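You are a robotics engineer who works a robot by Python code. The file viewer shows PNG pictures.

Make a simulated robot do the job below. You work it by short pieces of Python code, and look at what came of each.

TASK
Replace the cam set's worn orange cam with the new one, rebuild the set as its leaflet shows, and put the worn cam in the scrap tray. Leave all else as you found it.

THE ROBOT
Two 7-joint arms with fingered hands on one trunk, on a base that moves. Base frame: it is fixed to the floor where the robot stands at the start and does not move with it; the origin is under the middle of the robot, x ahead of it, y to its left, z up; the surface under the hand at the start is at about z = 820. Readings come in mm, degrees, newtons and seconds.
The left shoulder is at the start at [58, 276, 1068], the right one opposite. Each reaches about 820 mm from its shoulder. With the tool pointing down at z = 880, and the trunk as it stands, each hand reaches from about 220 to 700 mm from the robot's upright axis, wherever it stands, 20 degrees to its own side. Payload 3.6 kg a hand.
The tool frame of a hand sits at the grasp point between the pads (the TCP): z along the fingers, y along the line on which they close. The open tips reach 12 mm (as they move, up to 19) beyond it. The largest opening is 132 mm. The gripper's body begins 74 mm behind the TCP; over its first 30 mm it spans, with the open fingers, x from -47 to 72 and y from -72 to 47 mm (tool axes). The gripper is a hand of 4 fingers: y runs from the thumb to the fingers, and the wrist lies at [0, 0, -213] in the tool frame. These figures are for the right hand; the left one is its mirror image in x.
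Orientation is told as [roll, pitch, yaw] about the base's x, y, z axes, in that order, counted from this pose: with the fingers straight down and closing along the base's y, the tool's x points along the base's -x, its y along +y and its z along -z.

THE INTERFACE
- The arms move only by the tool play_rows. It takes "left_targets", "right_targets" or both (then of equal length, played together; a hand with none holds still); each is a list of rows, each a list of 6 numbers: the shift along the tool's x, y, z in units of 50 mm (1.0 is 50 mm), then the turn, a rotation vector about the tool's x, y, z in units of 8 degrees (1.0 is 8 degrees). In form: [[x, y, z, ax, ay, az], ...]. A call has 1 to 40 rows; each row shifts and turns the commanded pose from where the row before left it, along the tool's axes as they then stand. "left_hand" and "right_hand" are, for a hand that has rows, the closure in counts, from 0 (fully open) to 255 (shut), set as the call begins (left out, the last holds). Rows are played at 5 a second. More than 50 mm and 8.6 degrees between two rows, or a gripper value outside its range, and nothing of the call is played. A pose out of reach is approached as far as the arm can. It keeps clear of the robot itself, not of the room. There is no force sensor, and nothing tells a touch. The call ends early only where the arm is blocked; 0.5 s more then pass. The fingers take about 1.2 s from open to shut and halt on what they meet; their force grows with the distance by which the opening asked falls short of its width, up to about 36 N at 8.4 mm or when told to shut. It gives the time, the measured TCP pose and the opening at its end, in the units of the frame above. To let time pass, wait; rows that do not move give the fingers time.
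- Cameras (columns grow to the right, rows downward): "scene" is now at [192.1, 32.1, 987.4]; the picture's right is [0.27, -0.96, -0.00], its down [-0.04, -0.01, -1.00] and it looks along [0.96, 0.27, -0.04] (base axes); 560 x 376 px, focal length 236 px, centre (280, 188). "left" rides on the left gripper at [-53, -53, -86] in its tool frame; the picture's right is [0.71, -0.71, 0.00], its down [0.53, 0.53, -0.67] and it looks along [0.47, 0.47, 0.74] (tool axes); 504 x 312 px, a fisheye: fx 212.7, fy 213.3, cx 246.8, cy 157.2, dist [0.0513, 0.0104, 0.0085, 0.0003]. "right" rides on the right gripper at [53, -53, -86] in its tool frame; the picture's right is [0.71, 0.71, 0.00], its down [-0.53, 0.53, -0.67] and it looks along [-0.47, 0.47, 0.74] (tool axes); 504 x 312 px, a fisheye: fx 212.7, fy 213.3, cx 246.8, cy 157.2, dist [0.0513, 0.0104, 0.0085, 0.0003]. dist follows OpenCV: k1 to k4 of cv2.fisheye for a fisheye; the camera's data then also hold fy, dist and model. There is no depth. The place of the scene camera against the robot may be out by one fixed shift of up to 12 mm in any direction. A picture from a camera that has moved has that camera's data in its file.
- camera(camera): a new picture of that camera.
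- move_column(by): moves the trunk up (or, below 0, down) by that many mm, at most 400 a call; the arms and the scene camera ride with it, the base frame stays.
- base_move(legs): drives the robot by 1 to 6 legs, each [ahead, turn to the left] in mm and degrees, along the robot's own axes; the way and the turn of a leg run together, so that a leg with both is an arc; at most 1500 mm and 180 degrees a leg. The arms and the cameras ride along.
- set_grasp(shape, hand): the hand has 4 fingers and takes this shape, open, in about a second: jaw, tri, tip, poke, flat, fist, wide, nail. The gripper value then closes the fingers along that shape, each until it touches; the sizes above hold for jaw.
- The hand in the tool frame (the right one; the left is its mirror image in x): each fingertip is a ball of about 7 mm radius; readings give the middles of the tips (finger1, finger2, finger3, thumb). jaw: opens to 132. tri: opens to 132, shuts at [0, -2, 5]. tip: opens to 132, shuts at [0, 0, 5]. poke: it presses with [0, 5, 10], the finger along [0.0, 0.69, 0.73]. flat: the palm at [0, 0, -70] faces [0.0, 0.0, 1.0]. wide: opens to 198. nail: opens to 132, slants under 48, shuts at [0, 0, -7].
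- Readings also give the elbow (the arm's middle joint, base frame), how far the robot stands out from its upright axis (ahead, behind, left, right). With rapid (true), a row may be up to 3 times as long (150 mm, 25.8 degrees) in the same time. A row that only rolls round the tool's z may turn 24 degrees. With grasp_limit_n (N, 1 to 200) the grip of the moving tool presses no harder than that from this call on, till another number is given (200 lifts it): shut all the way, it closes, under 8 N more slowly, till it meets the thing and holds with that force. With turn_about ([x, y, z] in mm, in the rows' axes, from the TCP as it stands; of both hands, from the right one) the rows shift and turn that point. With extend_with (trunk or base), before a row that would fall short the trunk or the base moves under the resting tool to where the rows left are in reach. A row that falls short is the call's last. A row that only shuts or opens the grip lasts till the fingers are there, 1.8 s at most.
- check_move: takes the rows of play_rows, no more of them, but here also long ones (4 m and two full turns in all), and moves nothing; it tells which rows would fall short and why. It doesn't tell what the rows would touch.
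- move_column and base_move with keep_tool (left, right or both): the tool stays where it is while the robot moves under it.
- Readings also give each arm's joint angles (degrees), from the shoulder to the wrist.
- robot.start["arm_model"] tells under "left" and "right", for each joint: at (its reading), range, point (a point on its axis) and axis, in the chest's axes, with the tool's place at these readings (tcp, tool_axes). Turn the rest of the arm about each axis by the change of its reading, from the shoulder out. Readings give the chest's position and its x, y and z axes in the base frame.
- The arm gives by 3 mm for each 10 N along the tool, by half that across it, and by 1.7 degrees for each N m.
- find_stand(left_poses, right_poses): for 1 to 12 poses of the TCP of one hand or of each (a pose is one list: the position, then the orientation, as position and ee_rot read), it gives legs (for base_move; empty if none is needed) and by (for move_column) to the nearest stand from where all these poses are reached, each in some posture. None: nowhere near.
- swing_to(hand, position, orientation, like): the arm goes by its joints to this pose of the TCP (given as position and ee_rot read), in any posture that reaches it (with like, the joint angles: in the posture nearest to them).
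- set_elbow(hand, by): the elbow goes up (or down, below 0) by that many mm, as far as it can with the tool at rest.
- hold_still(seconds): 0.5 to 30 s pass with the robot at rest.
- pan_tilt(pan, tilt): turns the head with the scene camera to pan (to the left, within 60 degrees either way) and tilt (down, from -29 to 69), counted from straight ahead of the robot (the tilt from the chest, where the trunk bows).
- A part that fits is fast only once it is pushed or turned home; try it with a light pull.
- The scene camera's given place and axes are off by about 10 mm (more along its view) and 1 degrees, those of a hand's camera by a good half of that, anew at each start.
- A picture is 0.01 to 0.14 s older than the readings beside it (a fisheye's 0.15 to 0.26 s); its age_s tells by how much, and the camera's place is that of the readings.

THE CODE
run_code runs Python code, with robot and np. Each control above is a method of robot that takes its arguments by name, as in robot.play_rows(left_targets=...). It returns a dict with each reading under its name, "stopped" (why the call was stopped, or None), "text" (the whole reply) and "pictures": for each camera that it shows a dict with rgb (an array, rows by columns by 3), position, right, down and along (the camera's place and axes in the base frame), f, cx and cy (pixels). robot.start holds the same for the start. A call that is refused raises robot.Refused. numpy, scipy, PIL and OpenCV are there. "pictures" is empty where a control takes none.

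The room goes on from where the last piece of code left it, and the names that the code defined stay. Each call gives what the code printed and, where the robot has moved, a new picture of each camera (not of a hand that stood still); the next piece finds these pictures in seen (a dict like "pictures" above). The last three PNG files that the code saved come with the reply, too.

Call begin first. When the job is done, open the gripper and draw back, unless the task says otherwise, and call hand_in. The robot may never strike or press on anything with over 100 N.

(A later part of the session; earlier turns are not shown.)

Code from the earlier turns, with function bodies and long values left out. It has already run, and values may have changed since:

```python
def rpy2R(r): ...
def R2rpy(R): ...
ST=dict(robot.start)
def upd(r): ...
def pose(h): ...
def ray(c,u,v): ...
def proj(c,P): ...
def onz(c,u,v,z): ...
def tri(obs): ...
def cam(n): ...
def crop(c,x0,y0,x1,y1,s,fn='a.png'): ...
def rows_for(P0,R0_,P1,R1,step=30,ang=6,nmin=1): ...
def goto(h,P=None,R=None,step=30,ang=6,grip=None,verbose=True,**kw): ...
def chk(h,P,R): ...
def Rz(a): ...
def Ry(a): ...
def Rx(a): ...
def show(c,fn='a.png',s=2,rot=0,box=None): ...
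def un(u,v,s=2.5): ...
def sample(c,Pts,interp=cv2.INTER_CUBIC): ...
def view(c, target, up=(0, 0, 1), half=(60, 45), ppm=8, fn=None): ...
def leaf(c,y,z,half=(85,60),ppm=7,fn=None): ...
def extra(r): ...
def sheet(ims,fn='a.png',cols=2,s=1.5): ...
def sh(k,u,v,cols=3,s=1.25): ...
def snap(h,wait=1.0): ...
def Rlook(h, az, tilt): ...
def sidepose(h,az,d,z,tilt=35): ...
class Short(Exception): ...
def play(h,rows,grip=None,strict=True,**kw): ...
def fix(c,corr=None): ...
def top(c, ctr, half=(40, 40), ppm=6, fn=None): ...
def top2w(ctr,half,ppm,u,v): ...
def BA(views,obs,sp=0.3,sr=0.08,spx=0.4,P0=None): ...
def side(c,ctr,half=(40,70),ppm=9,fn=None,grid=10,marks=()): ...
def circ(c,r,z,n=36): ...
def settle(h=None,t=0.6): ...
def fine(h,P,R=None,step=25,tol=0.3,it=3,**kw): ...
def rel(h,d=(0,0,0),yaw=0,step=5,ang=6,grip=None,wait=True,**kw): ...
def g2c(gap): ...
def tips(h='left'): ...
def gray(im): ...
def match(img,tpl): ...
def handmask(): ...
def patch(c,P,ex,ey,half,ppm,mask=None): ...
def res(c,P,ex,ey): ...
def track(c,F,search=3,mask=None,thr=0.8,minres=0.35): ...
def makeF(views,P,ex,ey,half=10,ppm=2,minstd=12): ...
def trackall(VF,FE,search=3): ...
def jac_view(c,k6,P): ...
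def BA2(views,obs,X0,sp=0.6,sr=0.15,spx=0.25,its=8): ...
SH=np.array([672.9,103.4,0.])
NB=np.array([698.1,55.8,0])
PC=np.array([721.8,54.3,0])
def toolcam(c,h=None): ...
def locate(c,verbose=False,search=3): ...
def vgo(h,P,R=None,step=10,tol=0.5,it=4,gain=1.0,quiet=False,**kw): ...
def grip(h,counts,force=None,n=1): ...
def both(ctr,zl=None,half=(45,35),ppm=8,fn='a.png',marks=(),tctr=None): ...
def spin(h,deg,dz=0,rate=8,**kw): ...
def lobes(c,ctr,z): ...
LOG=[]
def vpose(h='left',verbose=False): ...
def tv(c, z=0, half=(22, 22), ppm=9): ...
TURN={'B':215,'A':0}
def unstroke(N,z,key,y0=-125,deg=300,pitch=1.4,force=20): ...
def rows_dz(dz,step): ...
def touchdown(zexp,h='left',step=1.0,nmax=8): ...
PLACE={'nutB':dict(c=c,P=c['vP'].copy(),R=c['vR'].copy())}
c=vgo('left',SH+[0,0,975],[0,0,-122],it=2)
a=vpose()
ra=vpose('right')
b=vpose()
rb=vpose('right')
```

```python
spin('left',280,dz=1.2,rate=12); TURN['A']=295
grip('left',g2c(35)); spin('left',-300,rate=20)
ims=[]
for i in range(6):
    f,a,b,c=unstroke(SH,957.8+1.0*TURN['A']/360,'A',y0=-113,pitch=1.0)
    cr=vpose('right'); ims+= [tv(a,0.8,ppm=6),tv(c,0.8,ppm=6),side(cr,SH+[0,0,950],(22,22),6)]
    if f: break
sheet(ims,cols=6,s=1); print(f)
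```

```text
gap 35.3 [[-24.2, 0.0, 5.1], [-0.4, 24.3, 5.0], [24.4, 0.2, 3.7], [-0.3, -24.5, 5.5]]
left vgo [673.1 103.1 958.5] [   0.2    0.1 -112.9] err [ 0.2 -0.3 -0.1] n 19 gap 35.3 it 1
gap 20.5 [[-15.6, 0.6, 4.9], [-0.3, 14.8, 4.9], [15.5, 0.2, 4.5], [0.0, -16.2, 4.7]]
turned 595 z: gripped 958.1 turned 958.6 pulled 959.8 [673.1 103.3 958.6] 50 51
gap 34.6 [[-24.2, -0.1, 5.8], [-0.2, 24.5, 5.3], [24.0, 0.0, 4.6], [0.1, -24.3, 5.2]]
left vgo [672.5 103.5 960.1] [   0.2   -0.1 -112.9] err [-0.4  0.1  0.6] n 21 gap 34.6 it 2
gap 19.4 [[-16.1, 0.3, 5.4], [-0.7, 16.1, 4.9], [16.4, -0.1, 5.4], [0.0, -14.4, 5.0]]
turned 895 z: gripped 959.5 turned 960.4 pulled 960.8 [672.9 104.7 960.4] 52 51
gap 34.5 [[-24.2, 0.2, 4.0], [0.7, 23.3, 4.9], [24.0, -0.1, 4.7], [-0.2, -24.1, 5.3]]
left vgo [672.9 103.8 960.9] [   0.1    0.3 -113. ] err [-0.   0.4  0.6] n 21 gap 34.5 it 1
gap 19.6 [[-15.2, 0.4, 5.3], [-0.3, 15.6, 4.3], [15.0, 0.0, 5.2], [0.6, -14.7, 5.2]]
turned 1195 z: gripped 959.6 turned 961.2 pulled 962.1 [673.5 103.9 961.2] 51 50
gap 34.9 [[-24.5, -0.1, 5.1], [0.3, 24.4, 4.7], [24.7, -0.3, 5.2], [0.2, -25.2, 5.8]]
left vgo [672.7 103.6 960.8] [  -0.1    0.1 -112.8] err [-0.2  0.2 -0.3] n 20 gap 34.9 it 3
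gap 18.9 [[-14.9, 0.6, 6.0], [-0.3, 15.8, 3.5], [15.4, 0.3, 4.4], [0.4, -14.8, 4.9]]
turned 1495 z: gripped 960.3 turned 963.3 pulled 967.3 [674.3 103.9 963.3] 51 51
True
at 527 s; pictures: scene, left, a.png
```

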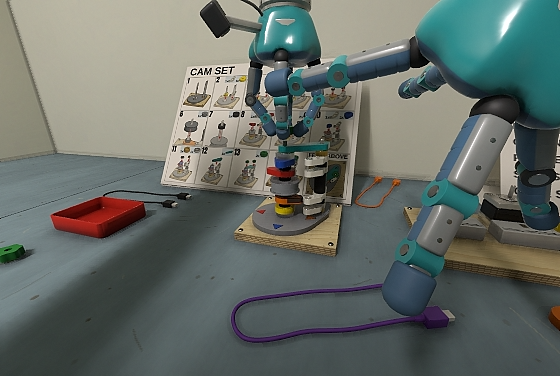

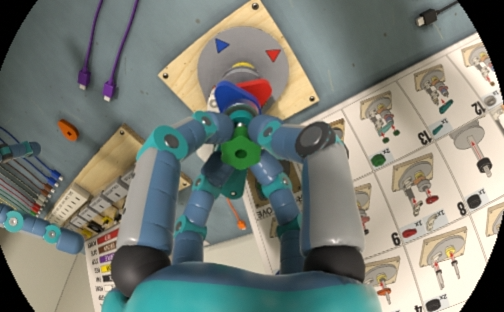

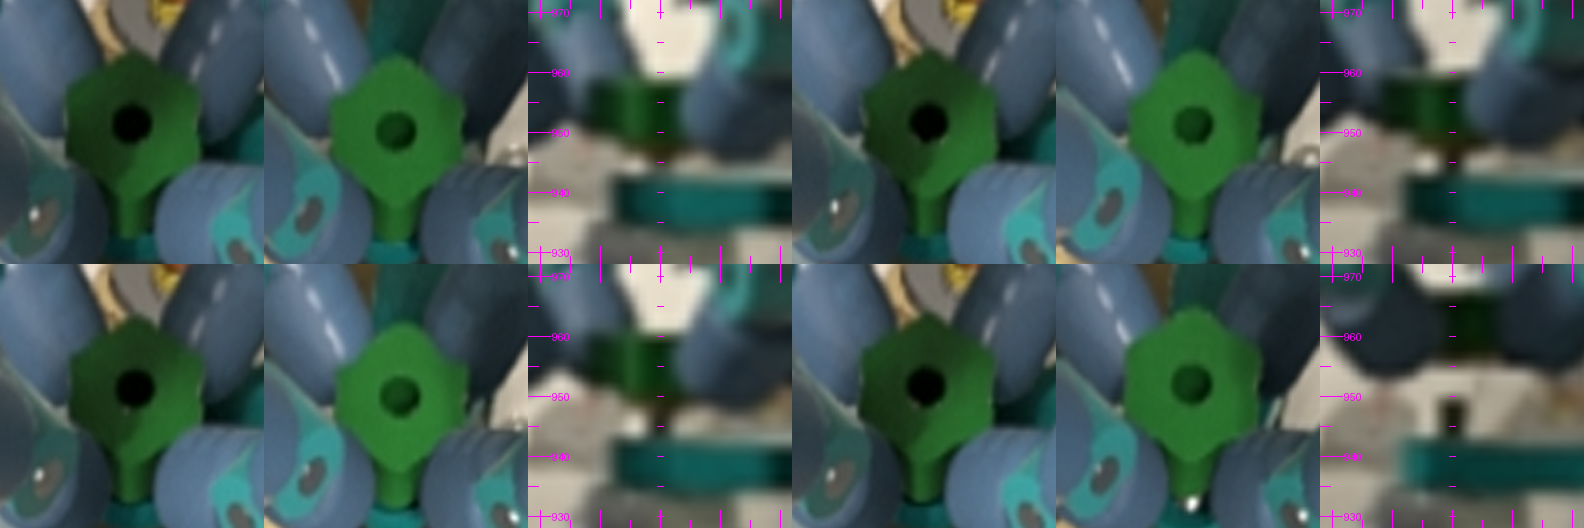

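```python
play('left',rows_dz(10,2)); play('left',rows_dz(30,10)); spin('left',-290,rate=15)
goto('left',[520,330,1000],[0,0,-100],step=25)
goto('left',[520,330,846],[0,0,-100],step=20); settle()
c=touchdown(833.6); PLACE['nutA']=dict(c=c,P=c['vP'].copy(),R=c['vR'].copy())
grip('left',g2c(38)); a=vpose()
play('left',rows_dz(30,6)); 
goto('left',[540,300,1000],[0,0,-100],step=25,grip=0)
BV=[]
for P,yaw in [([700,90,990],-120),([690,75,990],-60),([690,80,990],30)]:
    goto('left',P,[0,0,yaw],step=25); settle(); BV.append(vpose('left',True))
sheet([top(k,[697,80,942.3],(45,45),7) for k in BV],cols=3,s=1)
```

```text
left at [520.4 330.1 999.5] [  -0.2   -0.2 -100.3] err [ 0.4  0.1 -0.5] 0.4 gap 18.8
left at [520.2 332.  843.9] [  0.4   0.2 -99.8] err [ 0.2  2.  -2.1] 0.5 gap 18.8
touchdown [836.9, 835.5, 833.1, 832.9] [519.1 329.  832.9] 14
gap 39.3 [[-25.9, 0.4, 5.4], [0.2, 26.0, 4.8], [26.3, 0.1, 4.3], [0.6, -25.8, 4.9]]
left at [ 541.   299.4 1000.9] [ -0.2  -0.1 -99.8] err [ 1.  -0.6  0.9] 0.3 gap 131.8
left at [699.1  89.5 988.4] [  -0.1    0.1 -120.3] err [-0.9 -0.5 -1.6] 0.3 gap 131.8
left seen TCP [698.14, 90.24, 988.58] [-0.14, -0.02, -120.28] read [699.5  89.7 988.7] n 37 res 0.18
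left at [689.1  76.  989.8] [  0.2   0.1 -60. ] err [-0.9  1.  -0.2] 0.2 gap 131.8
left seen TCP [689.24, 75.15, 990.14] [0.17, 0.14, -60.07] read [689.3  76.3 989.7] n 35 res 0.13
left at [690.4  78.8 990.8] [-0.2  0.1 30.1] err [ 0.4 -1.2  0.8] 0.2 gap 131.8
left seen TCP [690.09, 78.04, 989.47] [-0.03, 0.17, 29.96] read [690.3  77.7 989.5] n 13 res 0.14
at 570 s; pictures: scene, left, a.png
```

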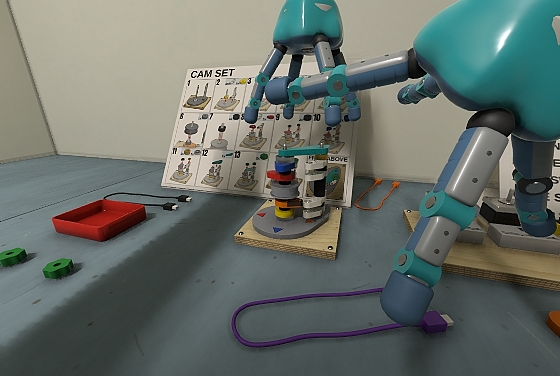

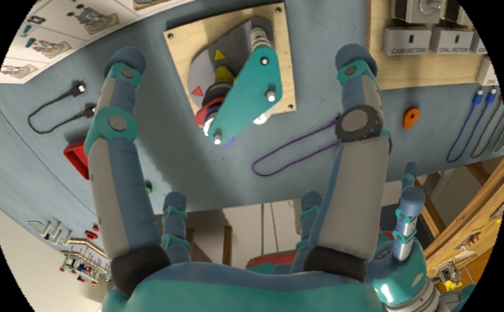

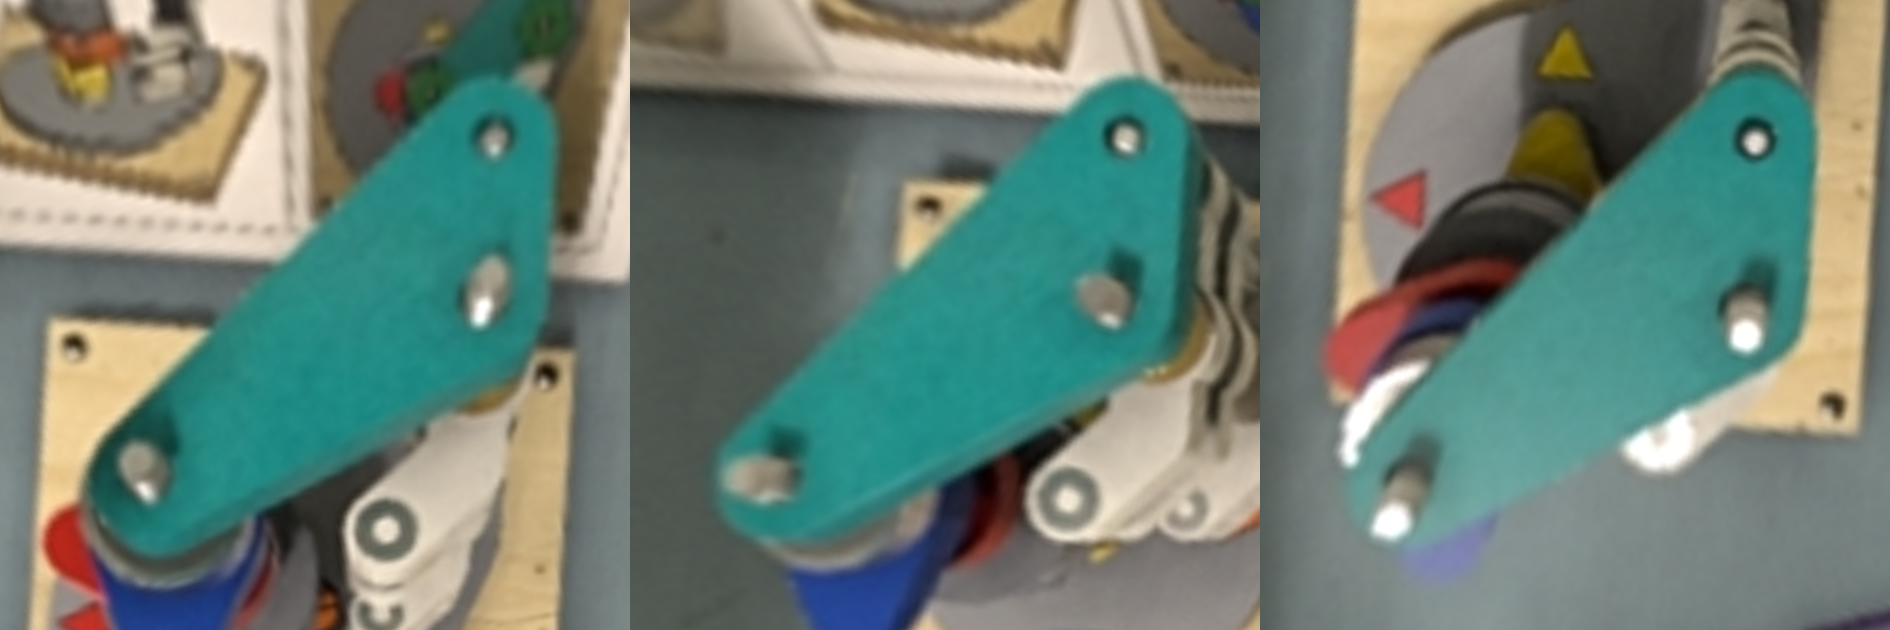

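```python
BC=np.array([690.1,80.1,0])
goto('left',BC+[0,0,975],[0,0,-98.6],grip=g2c(64)); settle()
vgo('left',BC+[0,0,958],[0,0,-98.6],it=2)
vgo('left',BC+[0,0,943.8],[0,0,-98.6],step=4,it=3)
grip('left',255,15)
cr,cl=both(BC+[0,0,942],942.3,half=(50,40),ppm=7); BR0=cl
```

```text
left at [690.5  81.4 973.9] [ -0.1   0.  -98.3] err [ 0.4  1.3 -1.1] 0.3 gap 63.7
left vgo [690.   80.2 958.3] [ -0.1   0.1 -98.7] err [-0.1  0.1  0.3] n 26 gap 63.7 it 2
left vgo [689.9  79.7 943.8] [ -0.3   0.  -98.7] err [-0.2 -0.4 -0. ] n 25 gap 63.7 it 2
gap 37.4 [[-27.7, 0.1, 3.5], [1.0, 29.1, 4.3], [21.2, 0.1, 4.1], [-0.3, -20.9, 4.2]]
left seen [689.5  80.2 943.5] [ -0.3   0.  -98.7] 23 right n 14
at 586 s; pictures: scene, left, a.png
```

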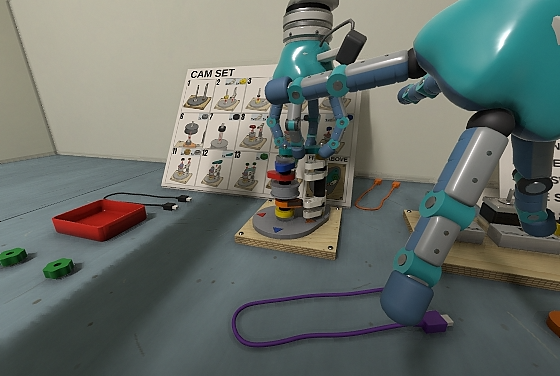

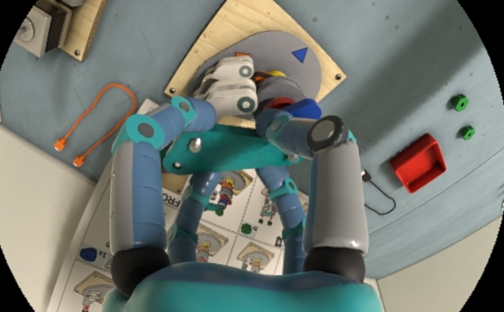

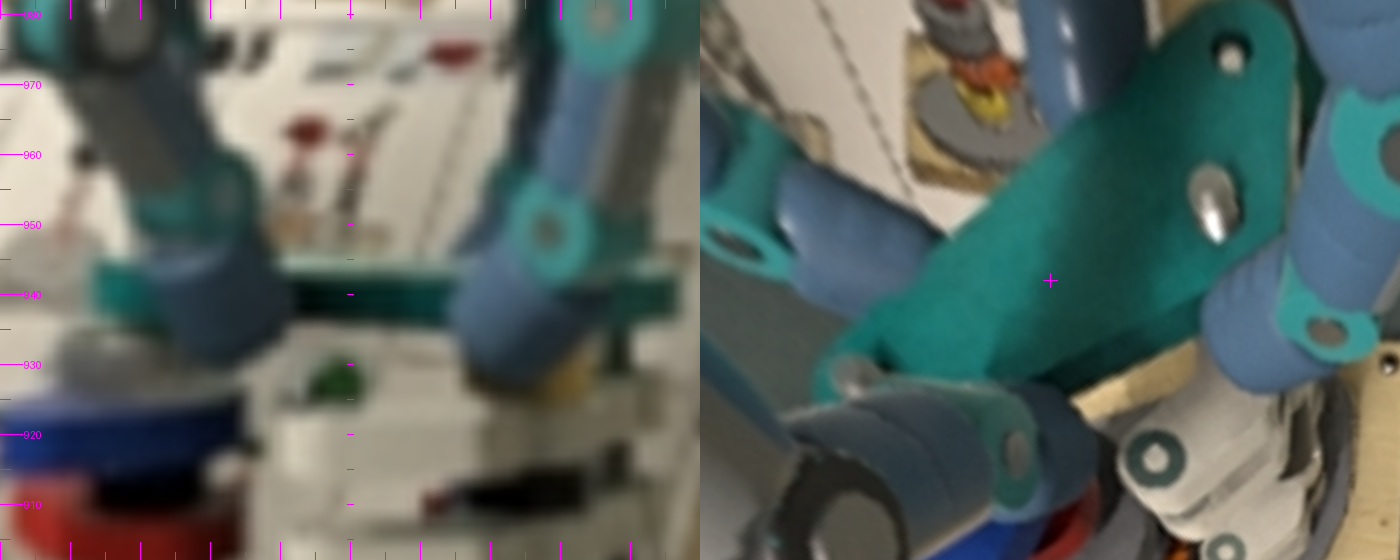

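```python
ims=[]
for dz in (4,6,12):
    play('left',rows_dz(dz,1)); settle(); c=vpose(); cr=vpose('right'); print(c['vP'],R2rpy(c['vR']),ST['left_fingertips'])
    ims.append(side(cr,BC+[5,-5,947],(50,25),6))
ims+=[tv(k,1.0,half=(50,25),ppm=6) for k in(BR0,c)]
sheet(ims,cols=3,s=1); BR1=c
```

```text
[689.1  79.9 947.4] [ -0.4   0.  -98.6] [[-29.0, 0.6, 4.7], [0.2, 30.0, 4.4], [20.5, 1.0, 4.6], [-0.3, -20.8, 3.9]]
[689.6  79.7 953.1] [ -0.4   0.1 -98.6] [[-28.2, -0.4, 4.2], [-0.1, 29.5, 4.8], [20.5, 1.0, 4.6], [-0.3, -19.6, 4.4]]
[689.6  79.3 965.9] [ -0.4  -0.  -98.6] [[-28.6, -0.2, 3.9], [0.0, 29.9, 4.3], [20.5, 1.0, 4.6], [-0.3, -19.6, 4.4]]
at 594 s; pictures: scene, left, a.png
```

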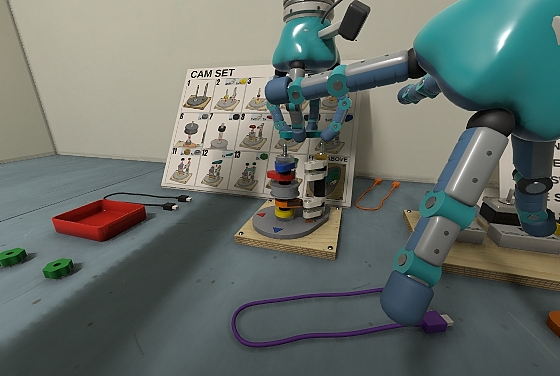

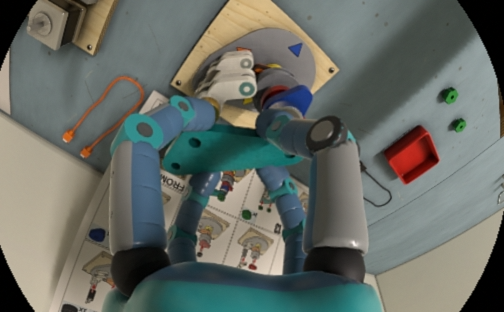

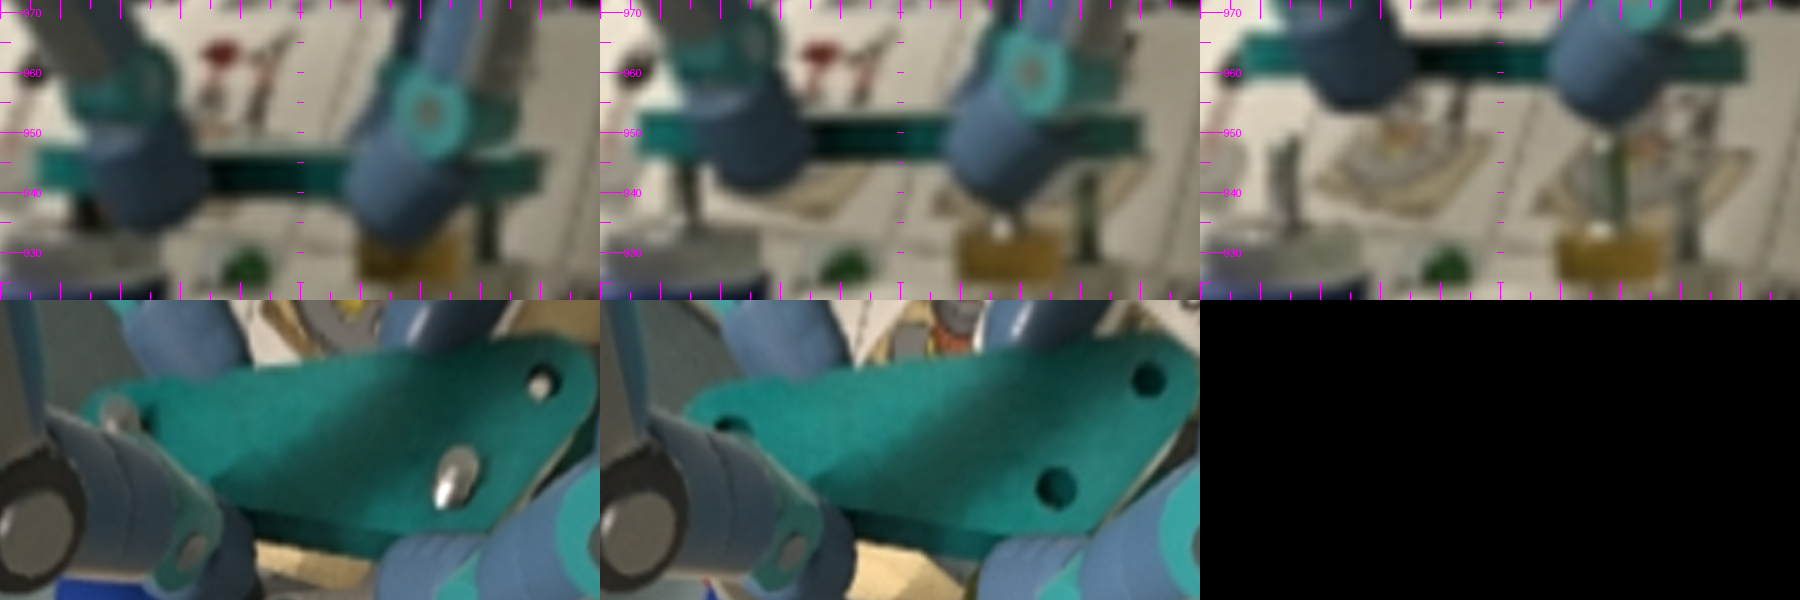

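```python
play('left',rows_dz(25,8))
goto('left',[690,262,990],[0,0,-98.6],step=20)
goto('left',[690,262,846],[0,0,-98.6],step=15); settle()
c=touchdown(832.2); PLACE['bridge']=dict(c=c,P=c['vP'].copy(),R=c['vR'].copy()); print(ST['left_fingertips'])
grip('left',g2c(60)); a=vpose()
sheet([tv(c,1,half=(55,30),ppm=7),tv(a,3.5,half=(55,30),ppm=7)],cols=2,s=1); print(a['vP'])
```

```text
left at [690.6 260.1 989.8] [  0.1   0.1 -98.7] err [ 0.6 -1.9 -0.2] 0.2 gap 37.6
left at [689.6 261.4 847.9] [  0.2  -0.3 -98.6] err [-0.4 -0.6  1.9] 0.4 gap 37.6
touchdown [833.5, 832.9, 832.2, 831.8] [688.3 260.9 831.8] 9
[[-27.4, -0.2, 3.6], [-0.4, 29.0, 3.9], [20.5, 1.0, 4.6], [-0.3, -19.6, 4.4]]
gap 60.6 [[-35.9, 0.4, 4.6], [0.0, 37.4, 5.7], [38.2, 0.0, 5.1], [-0.5, -37.3, 4.5]]
[690.  261.7 832.9]
at 616 s; pictures: scene, left, a.png
```

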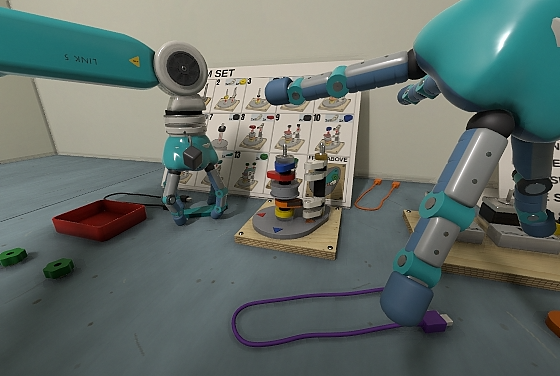

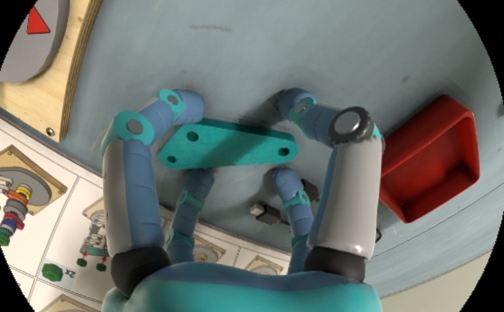

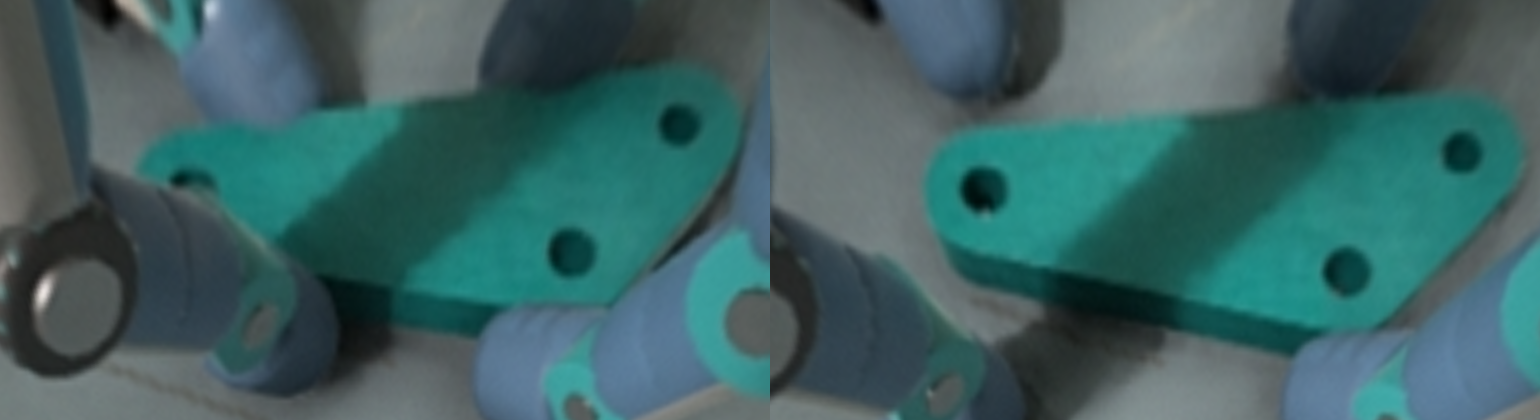

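```python
play('left',rows_dz(20,4)); goto('left',[690,250,1000],step=25,grip=0)
SV=[]
for P,yaw in [([735,90,985],-125),([690,80,985],-60),([660,105,985],-120)]:
    goto('left',P,[0,0,yaw],step=25); settle(); SV.append(vpose('left',True))
cr=vpose('right')
sheet([top(k,[688,82,925],(50,50),6) for k in SV],cols=3,s=1)
side(cr,SH+[0,0,903],(40,55),9,fn='b.png');
```

```text
left at [ 689.4  248.8 1000.2] [  0.3  -0.4 -98.6] err [-0.6 -1.2  0.2] 0.0 gap 131.9
left at [734.3  90.5 981.6] [  -0.5    0.2 -124.7] err [-0.7  0.5 -3.4] 0.6 gap 131.9
left seen TCP [733.61, 89.62, 982.89] [-0.5, 0.11, -125.12] read [734.4  89.3 983.8] n 48 res 0.16
left at [690.5  80.4 985.2] [  0.1  -0.3 -59.7] err [0.5 0.4 0.2] 0.4 gap 131.9
left seen TCP [689.87, 79.54, 984.47] [-0.04, -0.12, -59.85] read [691.4  79.5 984.7] n 37 res 0.18
left at [659.1 106.1 984.2] [   0.    -0.4 -119.8] err [-0.9  1.1 -0.8] 0.4 gap 131.9
left seen TCP [658.7, 105.7, 985.04] [-0.18, -0.39, -119.67] read [659.2 106.2 984.4] n 37 res 0.14
at 631 s; pictures: scene, left, a.png, b.png
```

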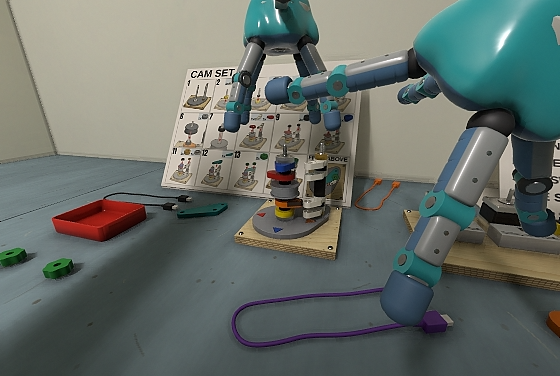

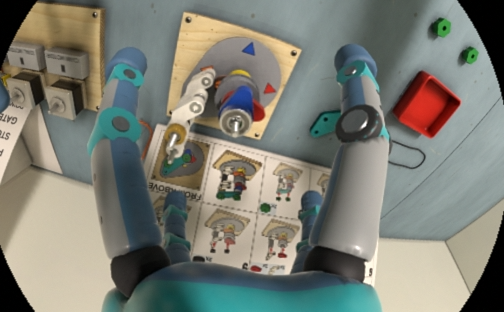

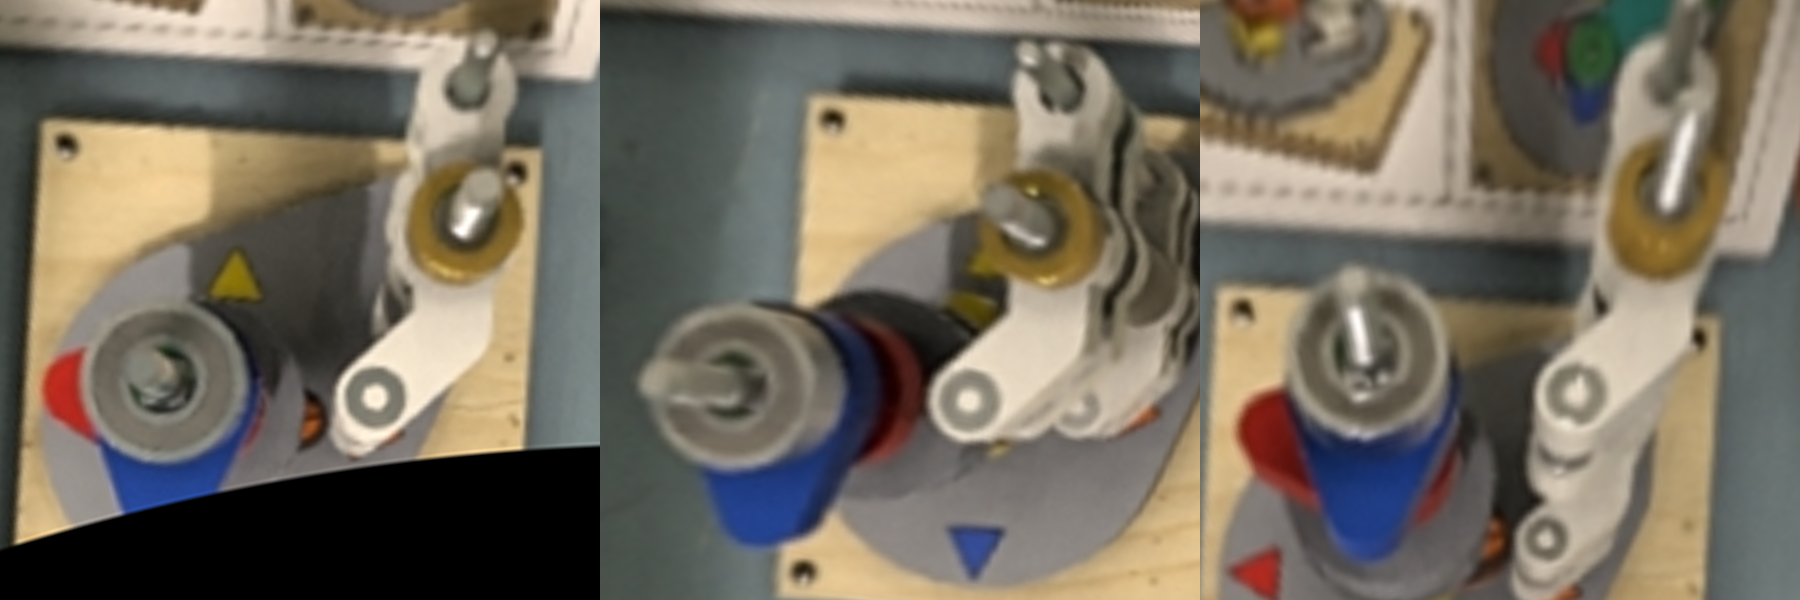

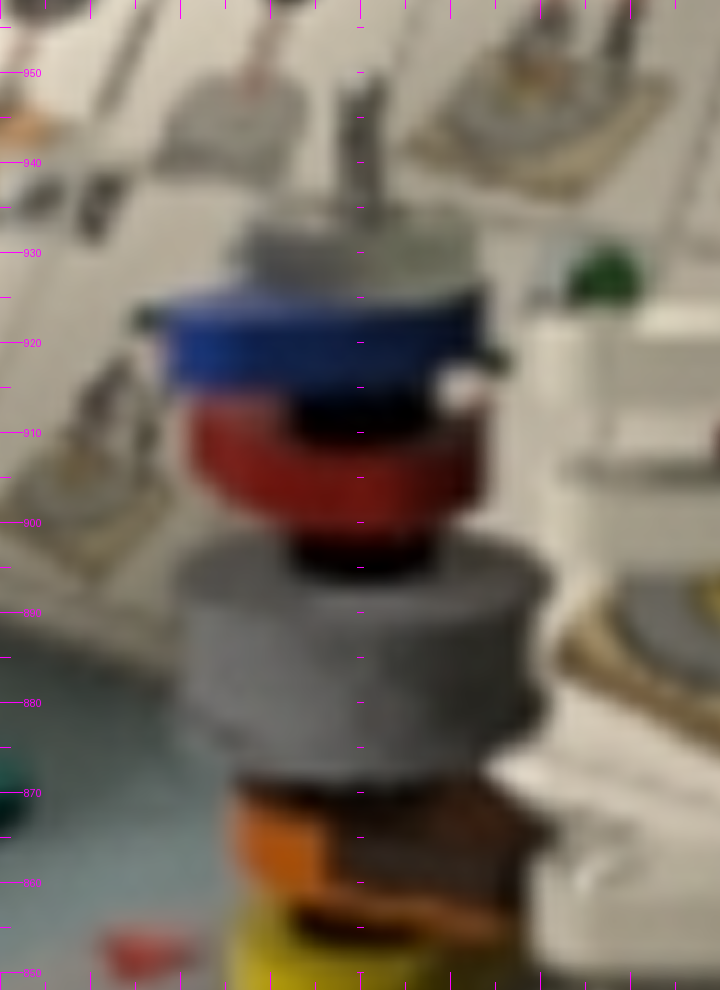

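```python
def segd(p,a,b):
    a=np.array(a,float);b=np.array(b,float);t=np.clip(((p-a)@(b-a))/max((b-a)@(b-a),1e-9),0,1); return np.linalg.norm(p-a-t[:,None]*(b-a),axis=1)
def obst(p):
    xy=p[:,:2]; z=p[:,2]; out=[]
    def ext(d2,z0,z1):
        dz=np.maximum(z0-z,z-z1); out.append(np.where((d2>0)&(dz>0),np.hypot(d2,dz),np.maximum(d2,dz)))
    f=np.minimum.reduce([segd(xy,(671.5,69.7),(683.5,56.7))-7,segd(xy,(683.5,56.7),PC[:2])-7,segd(xy,NB[:2],NB[:2])-9.5,segd(xy,PC[:2],PC[:2])-8.3])
    for z0 in(917,901.7,863.5,848.3): ext(f,z0,z0+8)
    ext(segd(xy,NB[:2],NB[:2])-9.2,840,934.3); ext(segd(xy,NB[:2],NB[:2])-3,840,950.5); ext(segd(xy,PC[:2],PC[:2])-2.6,840,942.5)
    return np.min(out,0)
def fingerpts(r,thumb=False):
    d=r-21; J=[(r,0),(31+d,15),(48.5+.7*d,39),(35,82)] if thumb else [(r,0),(34+d,11),(46+.7*d,38),(35,82)]
    return np.vstack([np.linspace(J[i],J[i+1],12) for i in range(3)])
def clear(az,r,zs,thumb=False):
    q=fingerpts(r,thumb); return min(obst(np.c_[SH[0]+q[:,0]*np.cos(np.radians(az)),SH[1]+q[:,0]*np.sin(np.radians(az)),z+q[:,1]]).min()-7.5 for z in zs)
for name,r,z in[('blue',25,921),('red',25,905.5),('pulley',31,887),('orange',25,872)]:
    zs=np.arange(z,950,2)
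    print(name,[(a,round(clear(a,r,zs),1),round(clear(a-90,r,zs),1)) for a in(-48.6,-45,-42,-39,-36,-33)])
```

```text
blue [(-48.6, np.float64(1.4), np.float64(9.9)), (-45, np.float64(3.2), np.float64(8.3)), (-42, np.float64(4.9), np.float64(7.0)), (-39, np.float64(6.7), np.float64(5.6)), (-36, np.float64(8.7), np.float64(4.2)), (-33, np.float64(10.6), np.float64(2.7))]
red [(-48.6, np.float64(-2.2), np.float64(9.9)), (-45, np.float64(0.3), np.float64(8.3)), (-42, np.float64(2.6), np.float64(7.0)), (-39, np.float64(4.9), np.float64(5.6)), (-36, np.float64(7.2), np.float64(4.2)), (-33, np.float64(9.6), np.float64(2.7))]
pulley [(-48.6, np.float64(-6.0), np.float64(11.0)), (-45, np.float64(-3.6), np.float64(9.2)), (-42, np.float64(-1.5), np.float64(7.6)), (-39, np.float64(0.7), np.float64(6.0)), (-36, np.float64(3.0), np.float64(4.4)), (-33, np.float64(4.9), np.float64(2.8))]
orange [(-48.6, np.float64(-3.9), np.float64(9.9)), (-45, np.float64(-0.9), np.float64(8.3)), (-42, np.float64(1.1), np.float64(7.0)), (-39, np.float64(3.2), np.float64(5.6)), (-36, np.float64(5.3), np.float64(4.2)), (-33, np.float64(7.5), np.float64(2.7))]
at 631 s; pictures: none, as the robot has not moved
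```

```python
goto('left',SH+[0,0,965],[0,0,-41],grip=g2c(42)); settle()
vgo('left',SH+[0,0,945],[0,0,-41],it=2)
vgo('left',SH+[0,0,927.2],[0,0,-41],step=4,it=3)
pre=LOG[-1]
grip('left',255,15)
cr,cl=both(SH+[0,0,925],925,half=(40,35),ppm=8); G={'blue':cl}
```

```text
left at [672.6 103.6 965.7] [  0.3   0.2 -41.2] err [-0.3  0.2  0.7] 0.4 gap 41.8
left vgo [673.5 103.7 944.9] [ -0.2  -0.1 -41.3] err [ 0.6  0.3 -0.1] n 41 gap 41.8 it 2
left vgo [673.3 102.7 926.8] [ -0.    0.4 -41.3] err [ 0.4 -0.7 -0.4] n 33 gap 41.8 it 3
gap 26.3 [[-17.8, 0.4, 4.6], [-0.6, 18.0, 5.3], [21.2, 0.2, 5.7], [0.2, -20.2, 4.8]]
left seen [673.5 102.8 926.6] [ -0.    0.3 -41.3] 37 right n 14
at 646 s; pictures: scene, left, a.png
```

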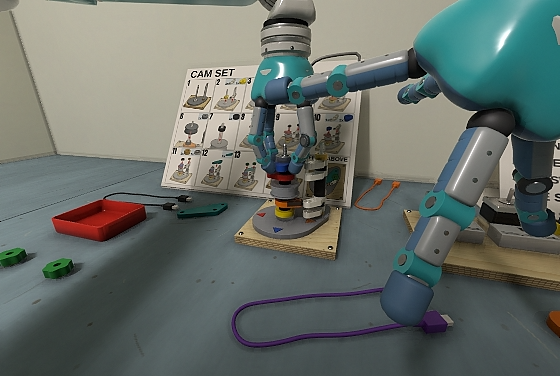

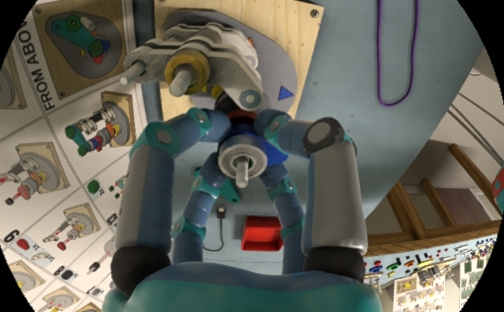

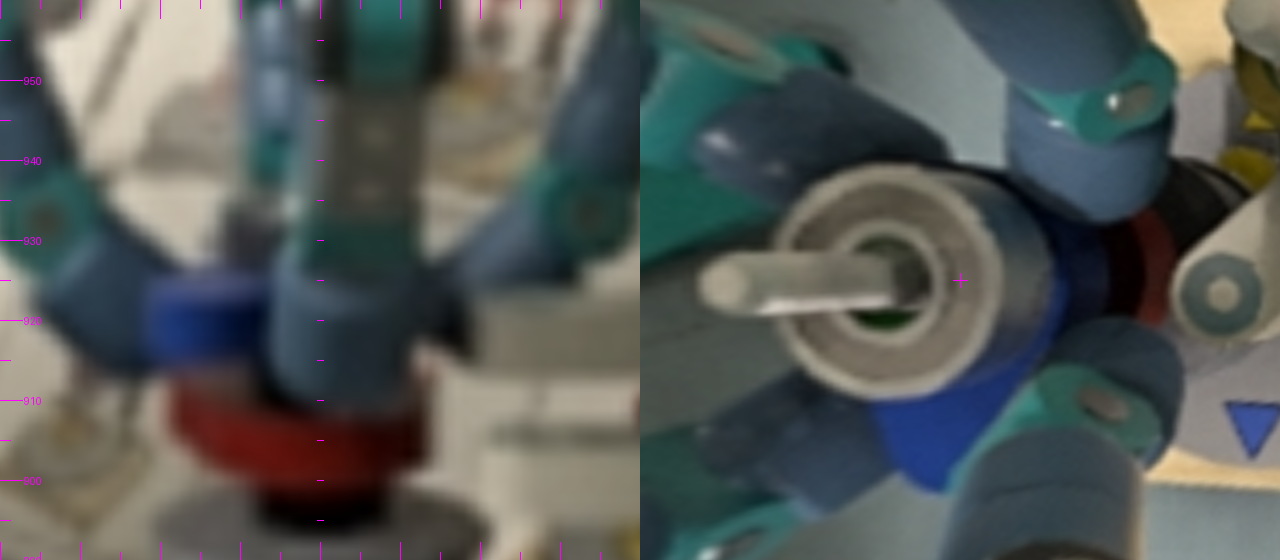

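```python
def liftoff(steps,ztop,half=(30,30)):
    ims=[];i2=[]
    for dz in steps:
        z0=LOG[-1]['vP'][2] if LOG[-1]['h']=='left' else [k for k in LOG if k['h']=='left'][-1]['vP'][2]
        play('left',rows_dz(dz,1)); settle(); cr=vpose('right'); c=vpose(); print(dz,c['vP'],R2rpy(c['vR']),c['n'],ST['left_fingertips'])
        ims.append(tv(c,ztop,half,6)); i2.append(side(cr,SH+[0,0,c['vP'][2]-8],half,6))
        if c['vP'][2]-z0<dz-2.5: print('RESISTS'); break
    sheet(ims+i2,cols=len(ims),s=1); return c
c=liftoff([4,8,12,16],-6.5); G['blue1']=c
```

```text
4 [673.5 103.  931.3] [ -0.    0.4 -41.3] 39 [[-17.7, -0.4, 3.6], [-0.6, 18.0, 5.3], [19.9, 0.1, 5.1], [-0.1, -19.6, 5.1]]
8 [673.5 103.3 939.1] [ -0.    0.4 -41.3] 41 [[-17.7, 0.0, 5.2], [-0.6, 18.0, 5.3], [20.8, 0.3, 4.4], [-0.2, -20.0, 4.4]]
12 [673.  102.9 951. ] [ -0.    0.4 -41.3] 46 [[-17.7, 0.0, 5.2], [-0.6, 18.0, 5.3], [21.5, 0.1, 5.3], [-0.6, -19.3, 5.0]]
16 [672.  102.8 967.5] [  0.    0.4 -41.3] 50 [[-19.3, -0.3, 5.1], [-0.6, 18.0, 5.3], [19.9, -0.7, 5.4], [-0.6, -19.3, 5.0]]
at 659 s; pictures: scene, left, a.png
```

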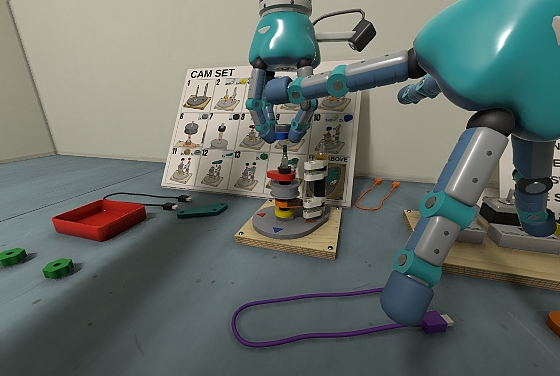

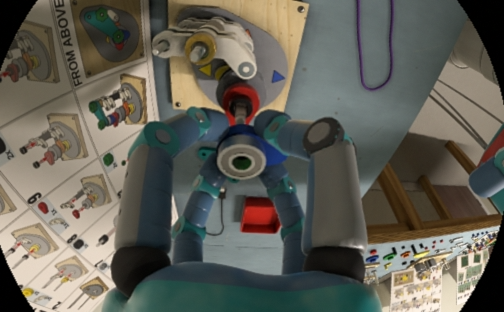

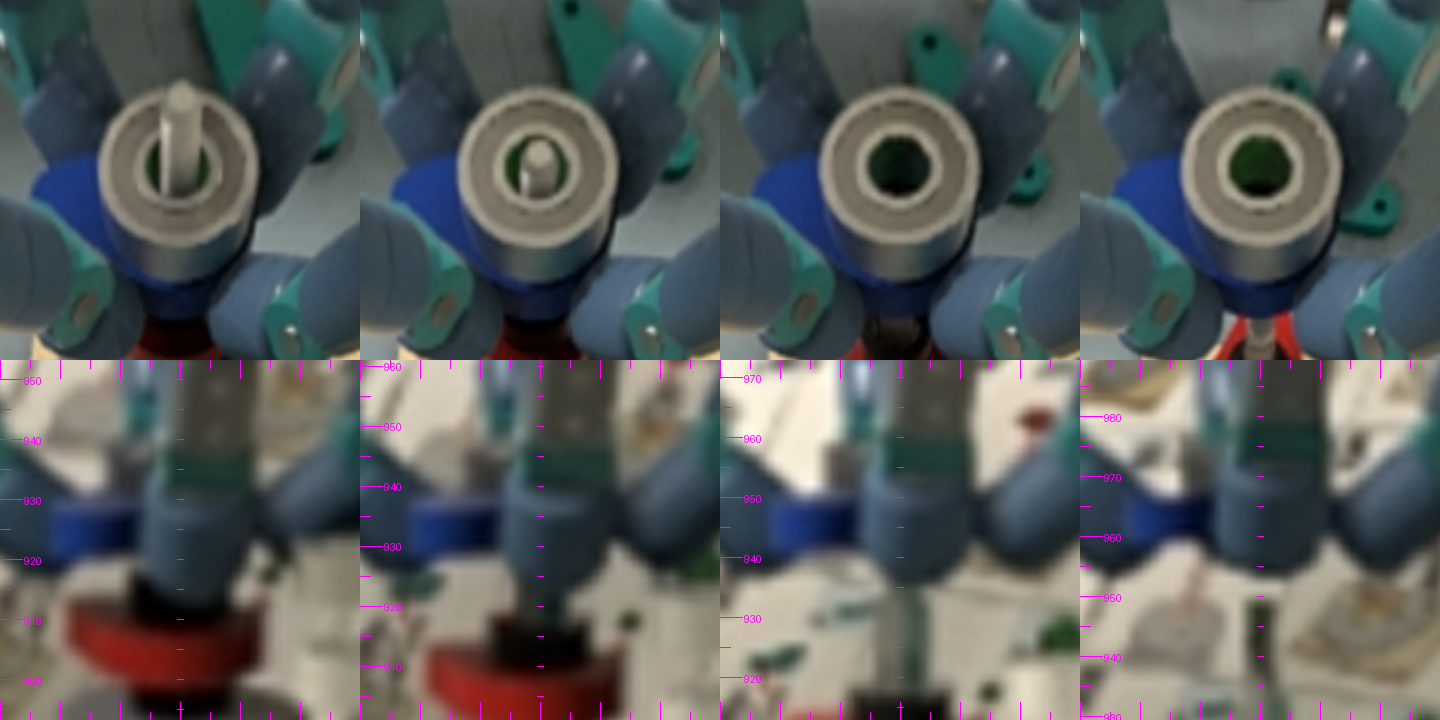

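```python
def putdown(key,xy,yaw,ztop,zexp=832.3,gap=42):
    P,R=pose('left')
    goto('left',[P[0],P[1],985],[0,0,yaw],step=8,verbose=False)
    goto('left',[xy[0],xy[1],985],[0,0,yaw],step=12,verbose=False)
    goto('left',[xy[0],xy[1],846],[0,0,yaw],step=12,verbose=False); settle()
    c=touchdown(zexp); PLACE[key]=dict(c=c,P=c['vP'].copy(),R=c['vR'].copy())
    g=ST['left_finger_gap']
    grip('left',g2c(g+4)); grip('left',g2c(gap)); a=vpose(); PLACE[key]['open']=a
    play('left',rows_dz(30,5)); settle(); b=vpose(); PLACE[key]['above']=b
    sheet([tv(c,ztop,(30,30),7),tv(a,ztop+2,(30,30),7),tv(b,ztop+32,(30,30),7)],cols=3,s=1)
putdown('blue',(595,262),-41,-6.5)
```

```text
touchdown [834.9, 833.7, 832.8, 832.8] [594.  260.5 832.8] 7
gap 31.7 [[-21.6, 0.2, 5.1], [-0.1, 20.2, 5.7], [21.7, 0.2, 5.1], [0.2, -22.2, 4.8]]
gap 41.0 [[-24.4, -0.3, 3.7], [0.2, 24.2, 3.4], [23.3, 0.0, 4.2], [0.0, -25.2, 3.7]]
at 683 s; pictures: scene, left, a.png
```

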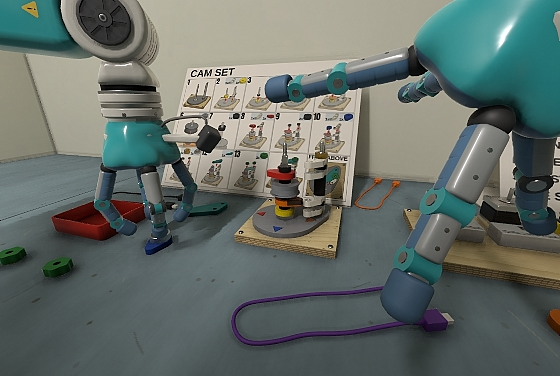

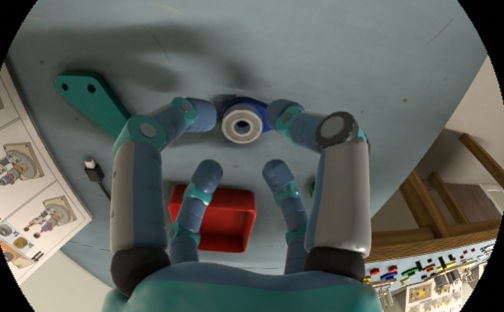

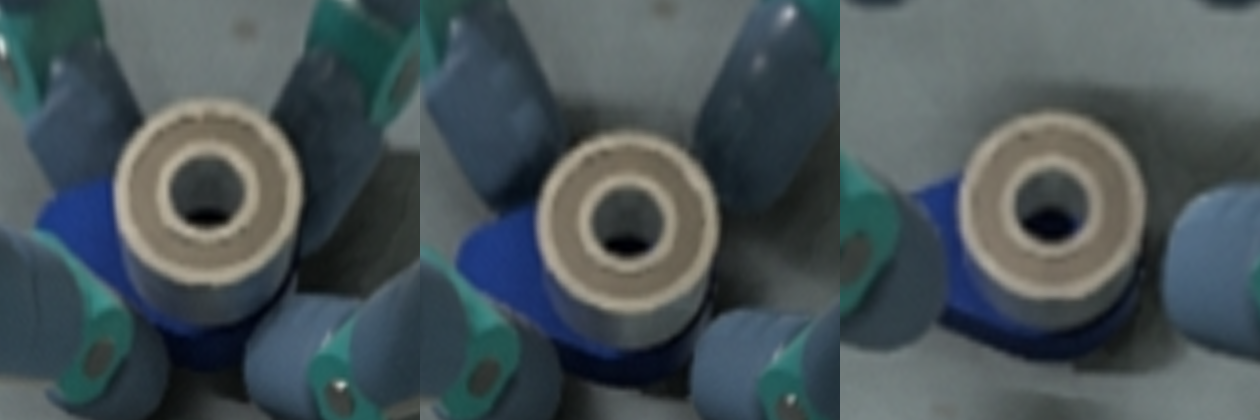

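```python
goto('left',[600,250,985],[0,0,-41],step=25,verbose=False)
goto('left',SH+[0,0,985],[0,0,-40],step=25,grip=g2c(40)); settle()
c=vgo('left',SH+[0,0,962],[0,0,-40],it=2)
a=top(c,SH+[0,0,917],(30,30),8); cr=vpose('right'); b=side(cr,SH+[0,0,925],(30,30),8)
vgo('left',SH+[0,0,935],[0,0,-40],step=5,it=2)
vgo('left',SH+[0,0,912.4],[0,0,-40],step=4,it=3)
pre=LOG[-1]
grip('left',255,15)
cr,cl=both(SH+[0,0,910],909.7,half=(40,35),ppm=8,fn='b.png'); G['red']=cl
sheet([a,b],s=1)
```

```text
left at [673.1 103.9 986.7] [ -0.3   0.4 -40. ] err [0.2 0.5 1.7] 0.5 gap 40.0
left vgo [672.3 103.5 961.7] [  0.  -0. -40.] err [-0.6  0.1 -0.3] n 44 gap 40.0 it 2
left vgo [673.3 103.8 936. ] [ -0.   -0.1 -40. ] err [0.4 0.4 1. ] n 40 gap 40.0 it 2
left vgo [672.3 102.9 912.4] [ -0.  -0. -40.] err [-0.6 -0.5  0. ] n 33 gap 40.0 it 3
gap 25.3 [[-17.6, 0.0, 4.1], [-0.1, 20.9, 5.3], [19.0, 0.2, 4.8], [0.7, -16.9, 5.4]]
left seen [672.4 102.4 912.1] [ -0.   -0.  -40.1] 37 right n 16
at 704 s; pictures: scene, left, b.png, a.png
```

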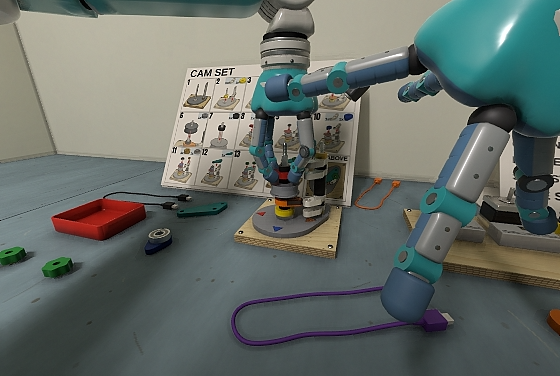

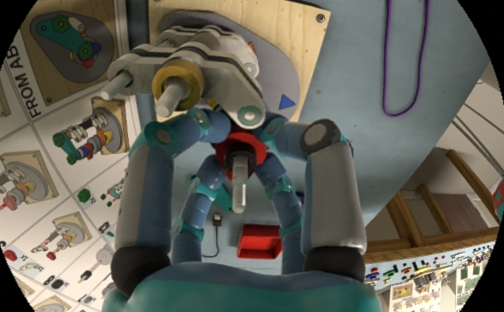

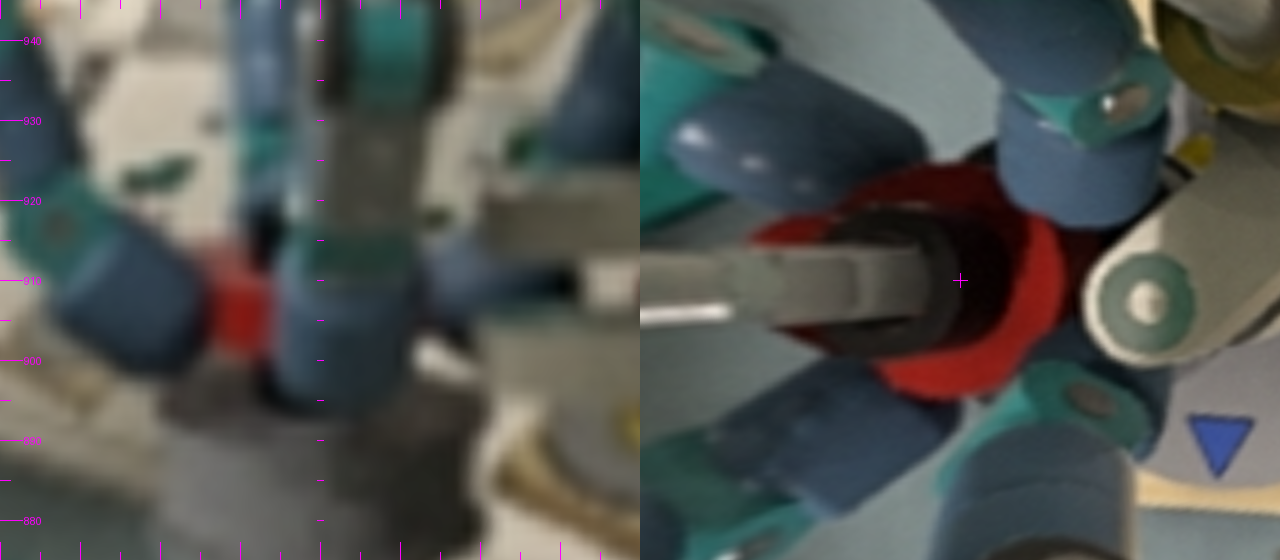

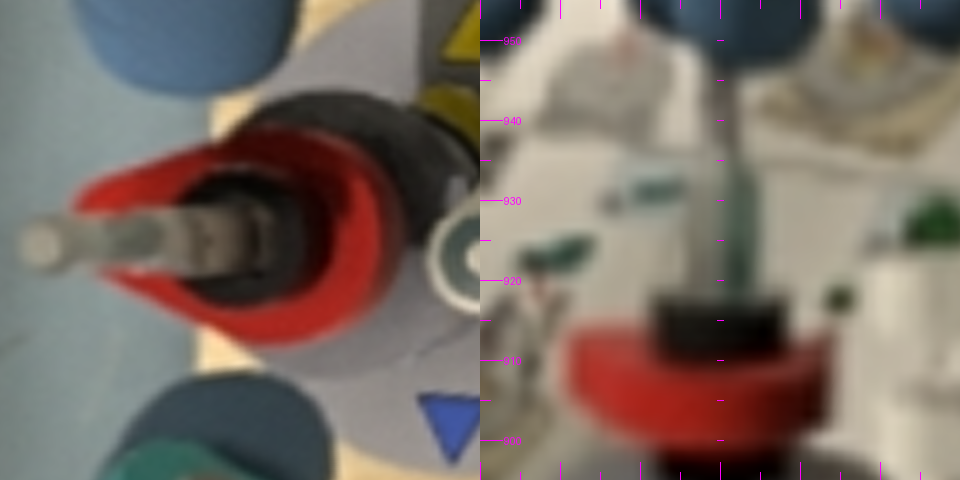

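```python
c=liftoff([4,12,16,24],-5.5); G['red1']=c
```

```text
4 [672.9 102.5 915. ] [ -0.1   0.  -40.1] 36 [[-17.6, 0.0, 4.1], [-0.1, 20.9, 5.3], [19.0, 0.2, 4.8], [0.7, -16.9, 5.4]]
12 [672.8 102.2 927.5] [ -0.   -0.1 -40.1] 37 [[-17.6, 0.0, 4.1], [-0.1, 20.9, 5.3], [19.5, -0.2, 4.2], [0.7, -16.9, 5.4]]
16 [673. 103. 944.] [  0.   0. -40.] 46 [[-17.6, 0.0, 4.1], [-0.1, 20.9, 5.3], [19.5, -0.2, 4.2], [0.7, -16.9, 5.4]]
24 [672.9 102.5 967.7] [  0.   0. -40.] 48 [[-17.6, 0.0, 4.1], [-0.1, 20.9, 5.3], [19.5, -0.2, 4.2], [-0.1, -18.0, 5.8]]
at 720 s; pictures: scene, left, a.png
```

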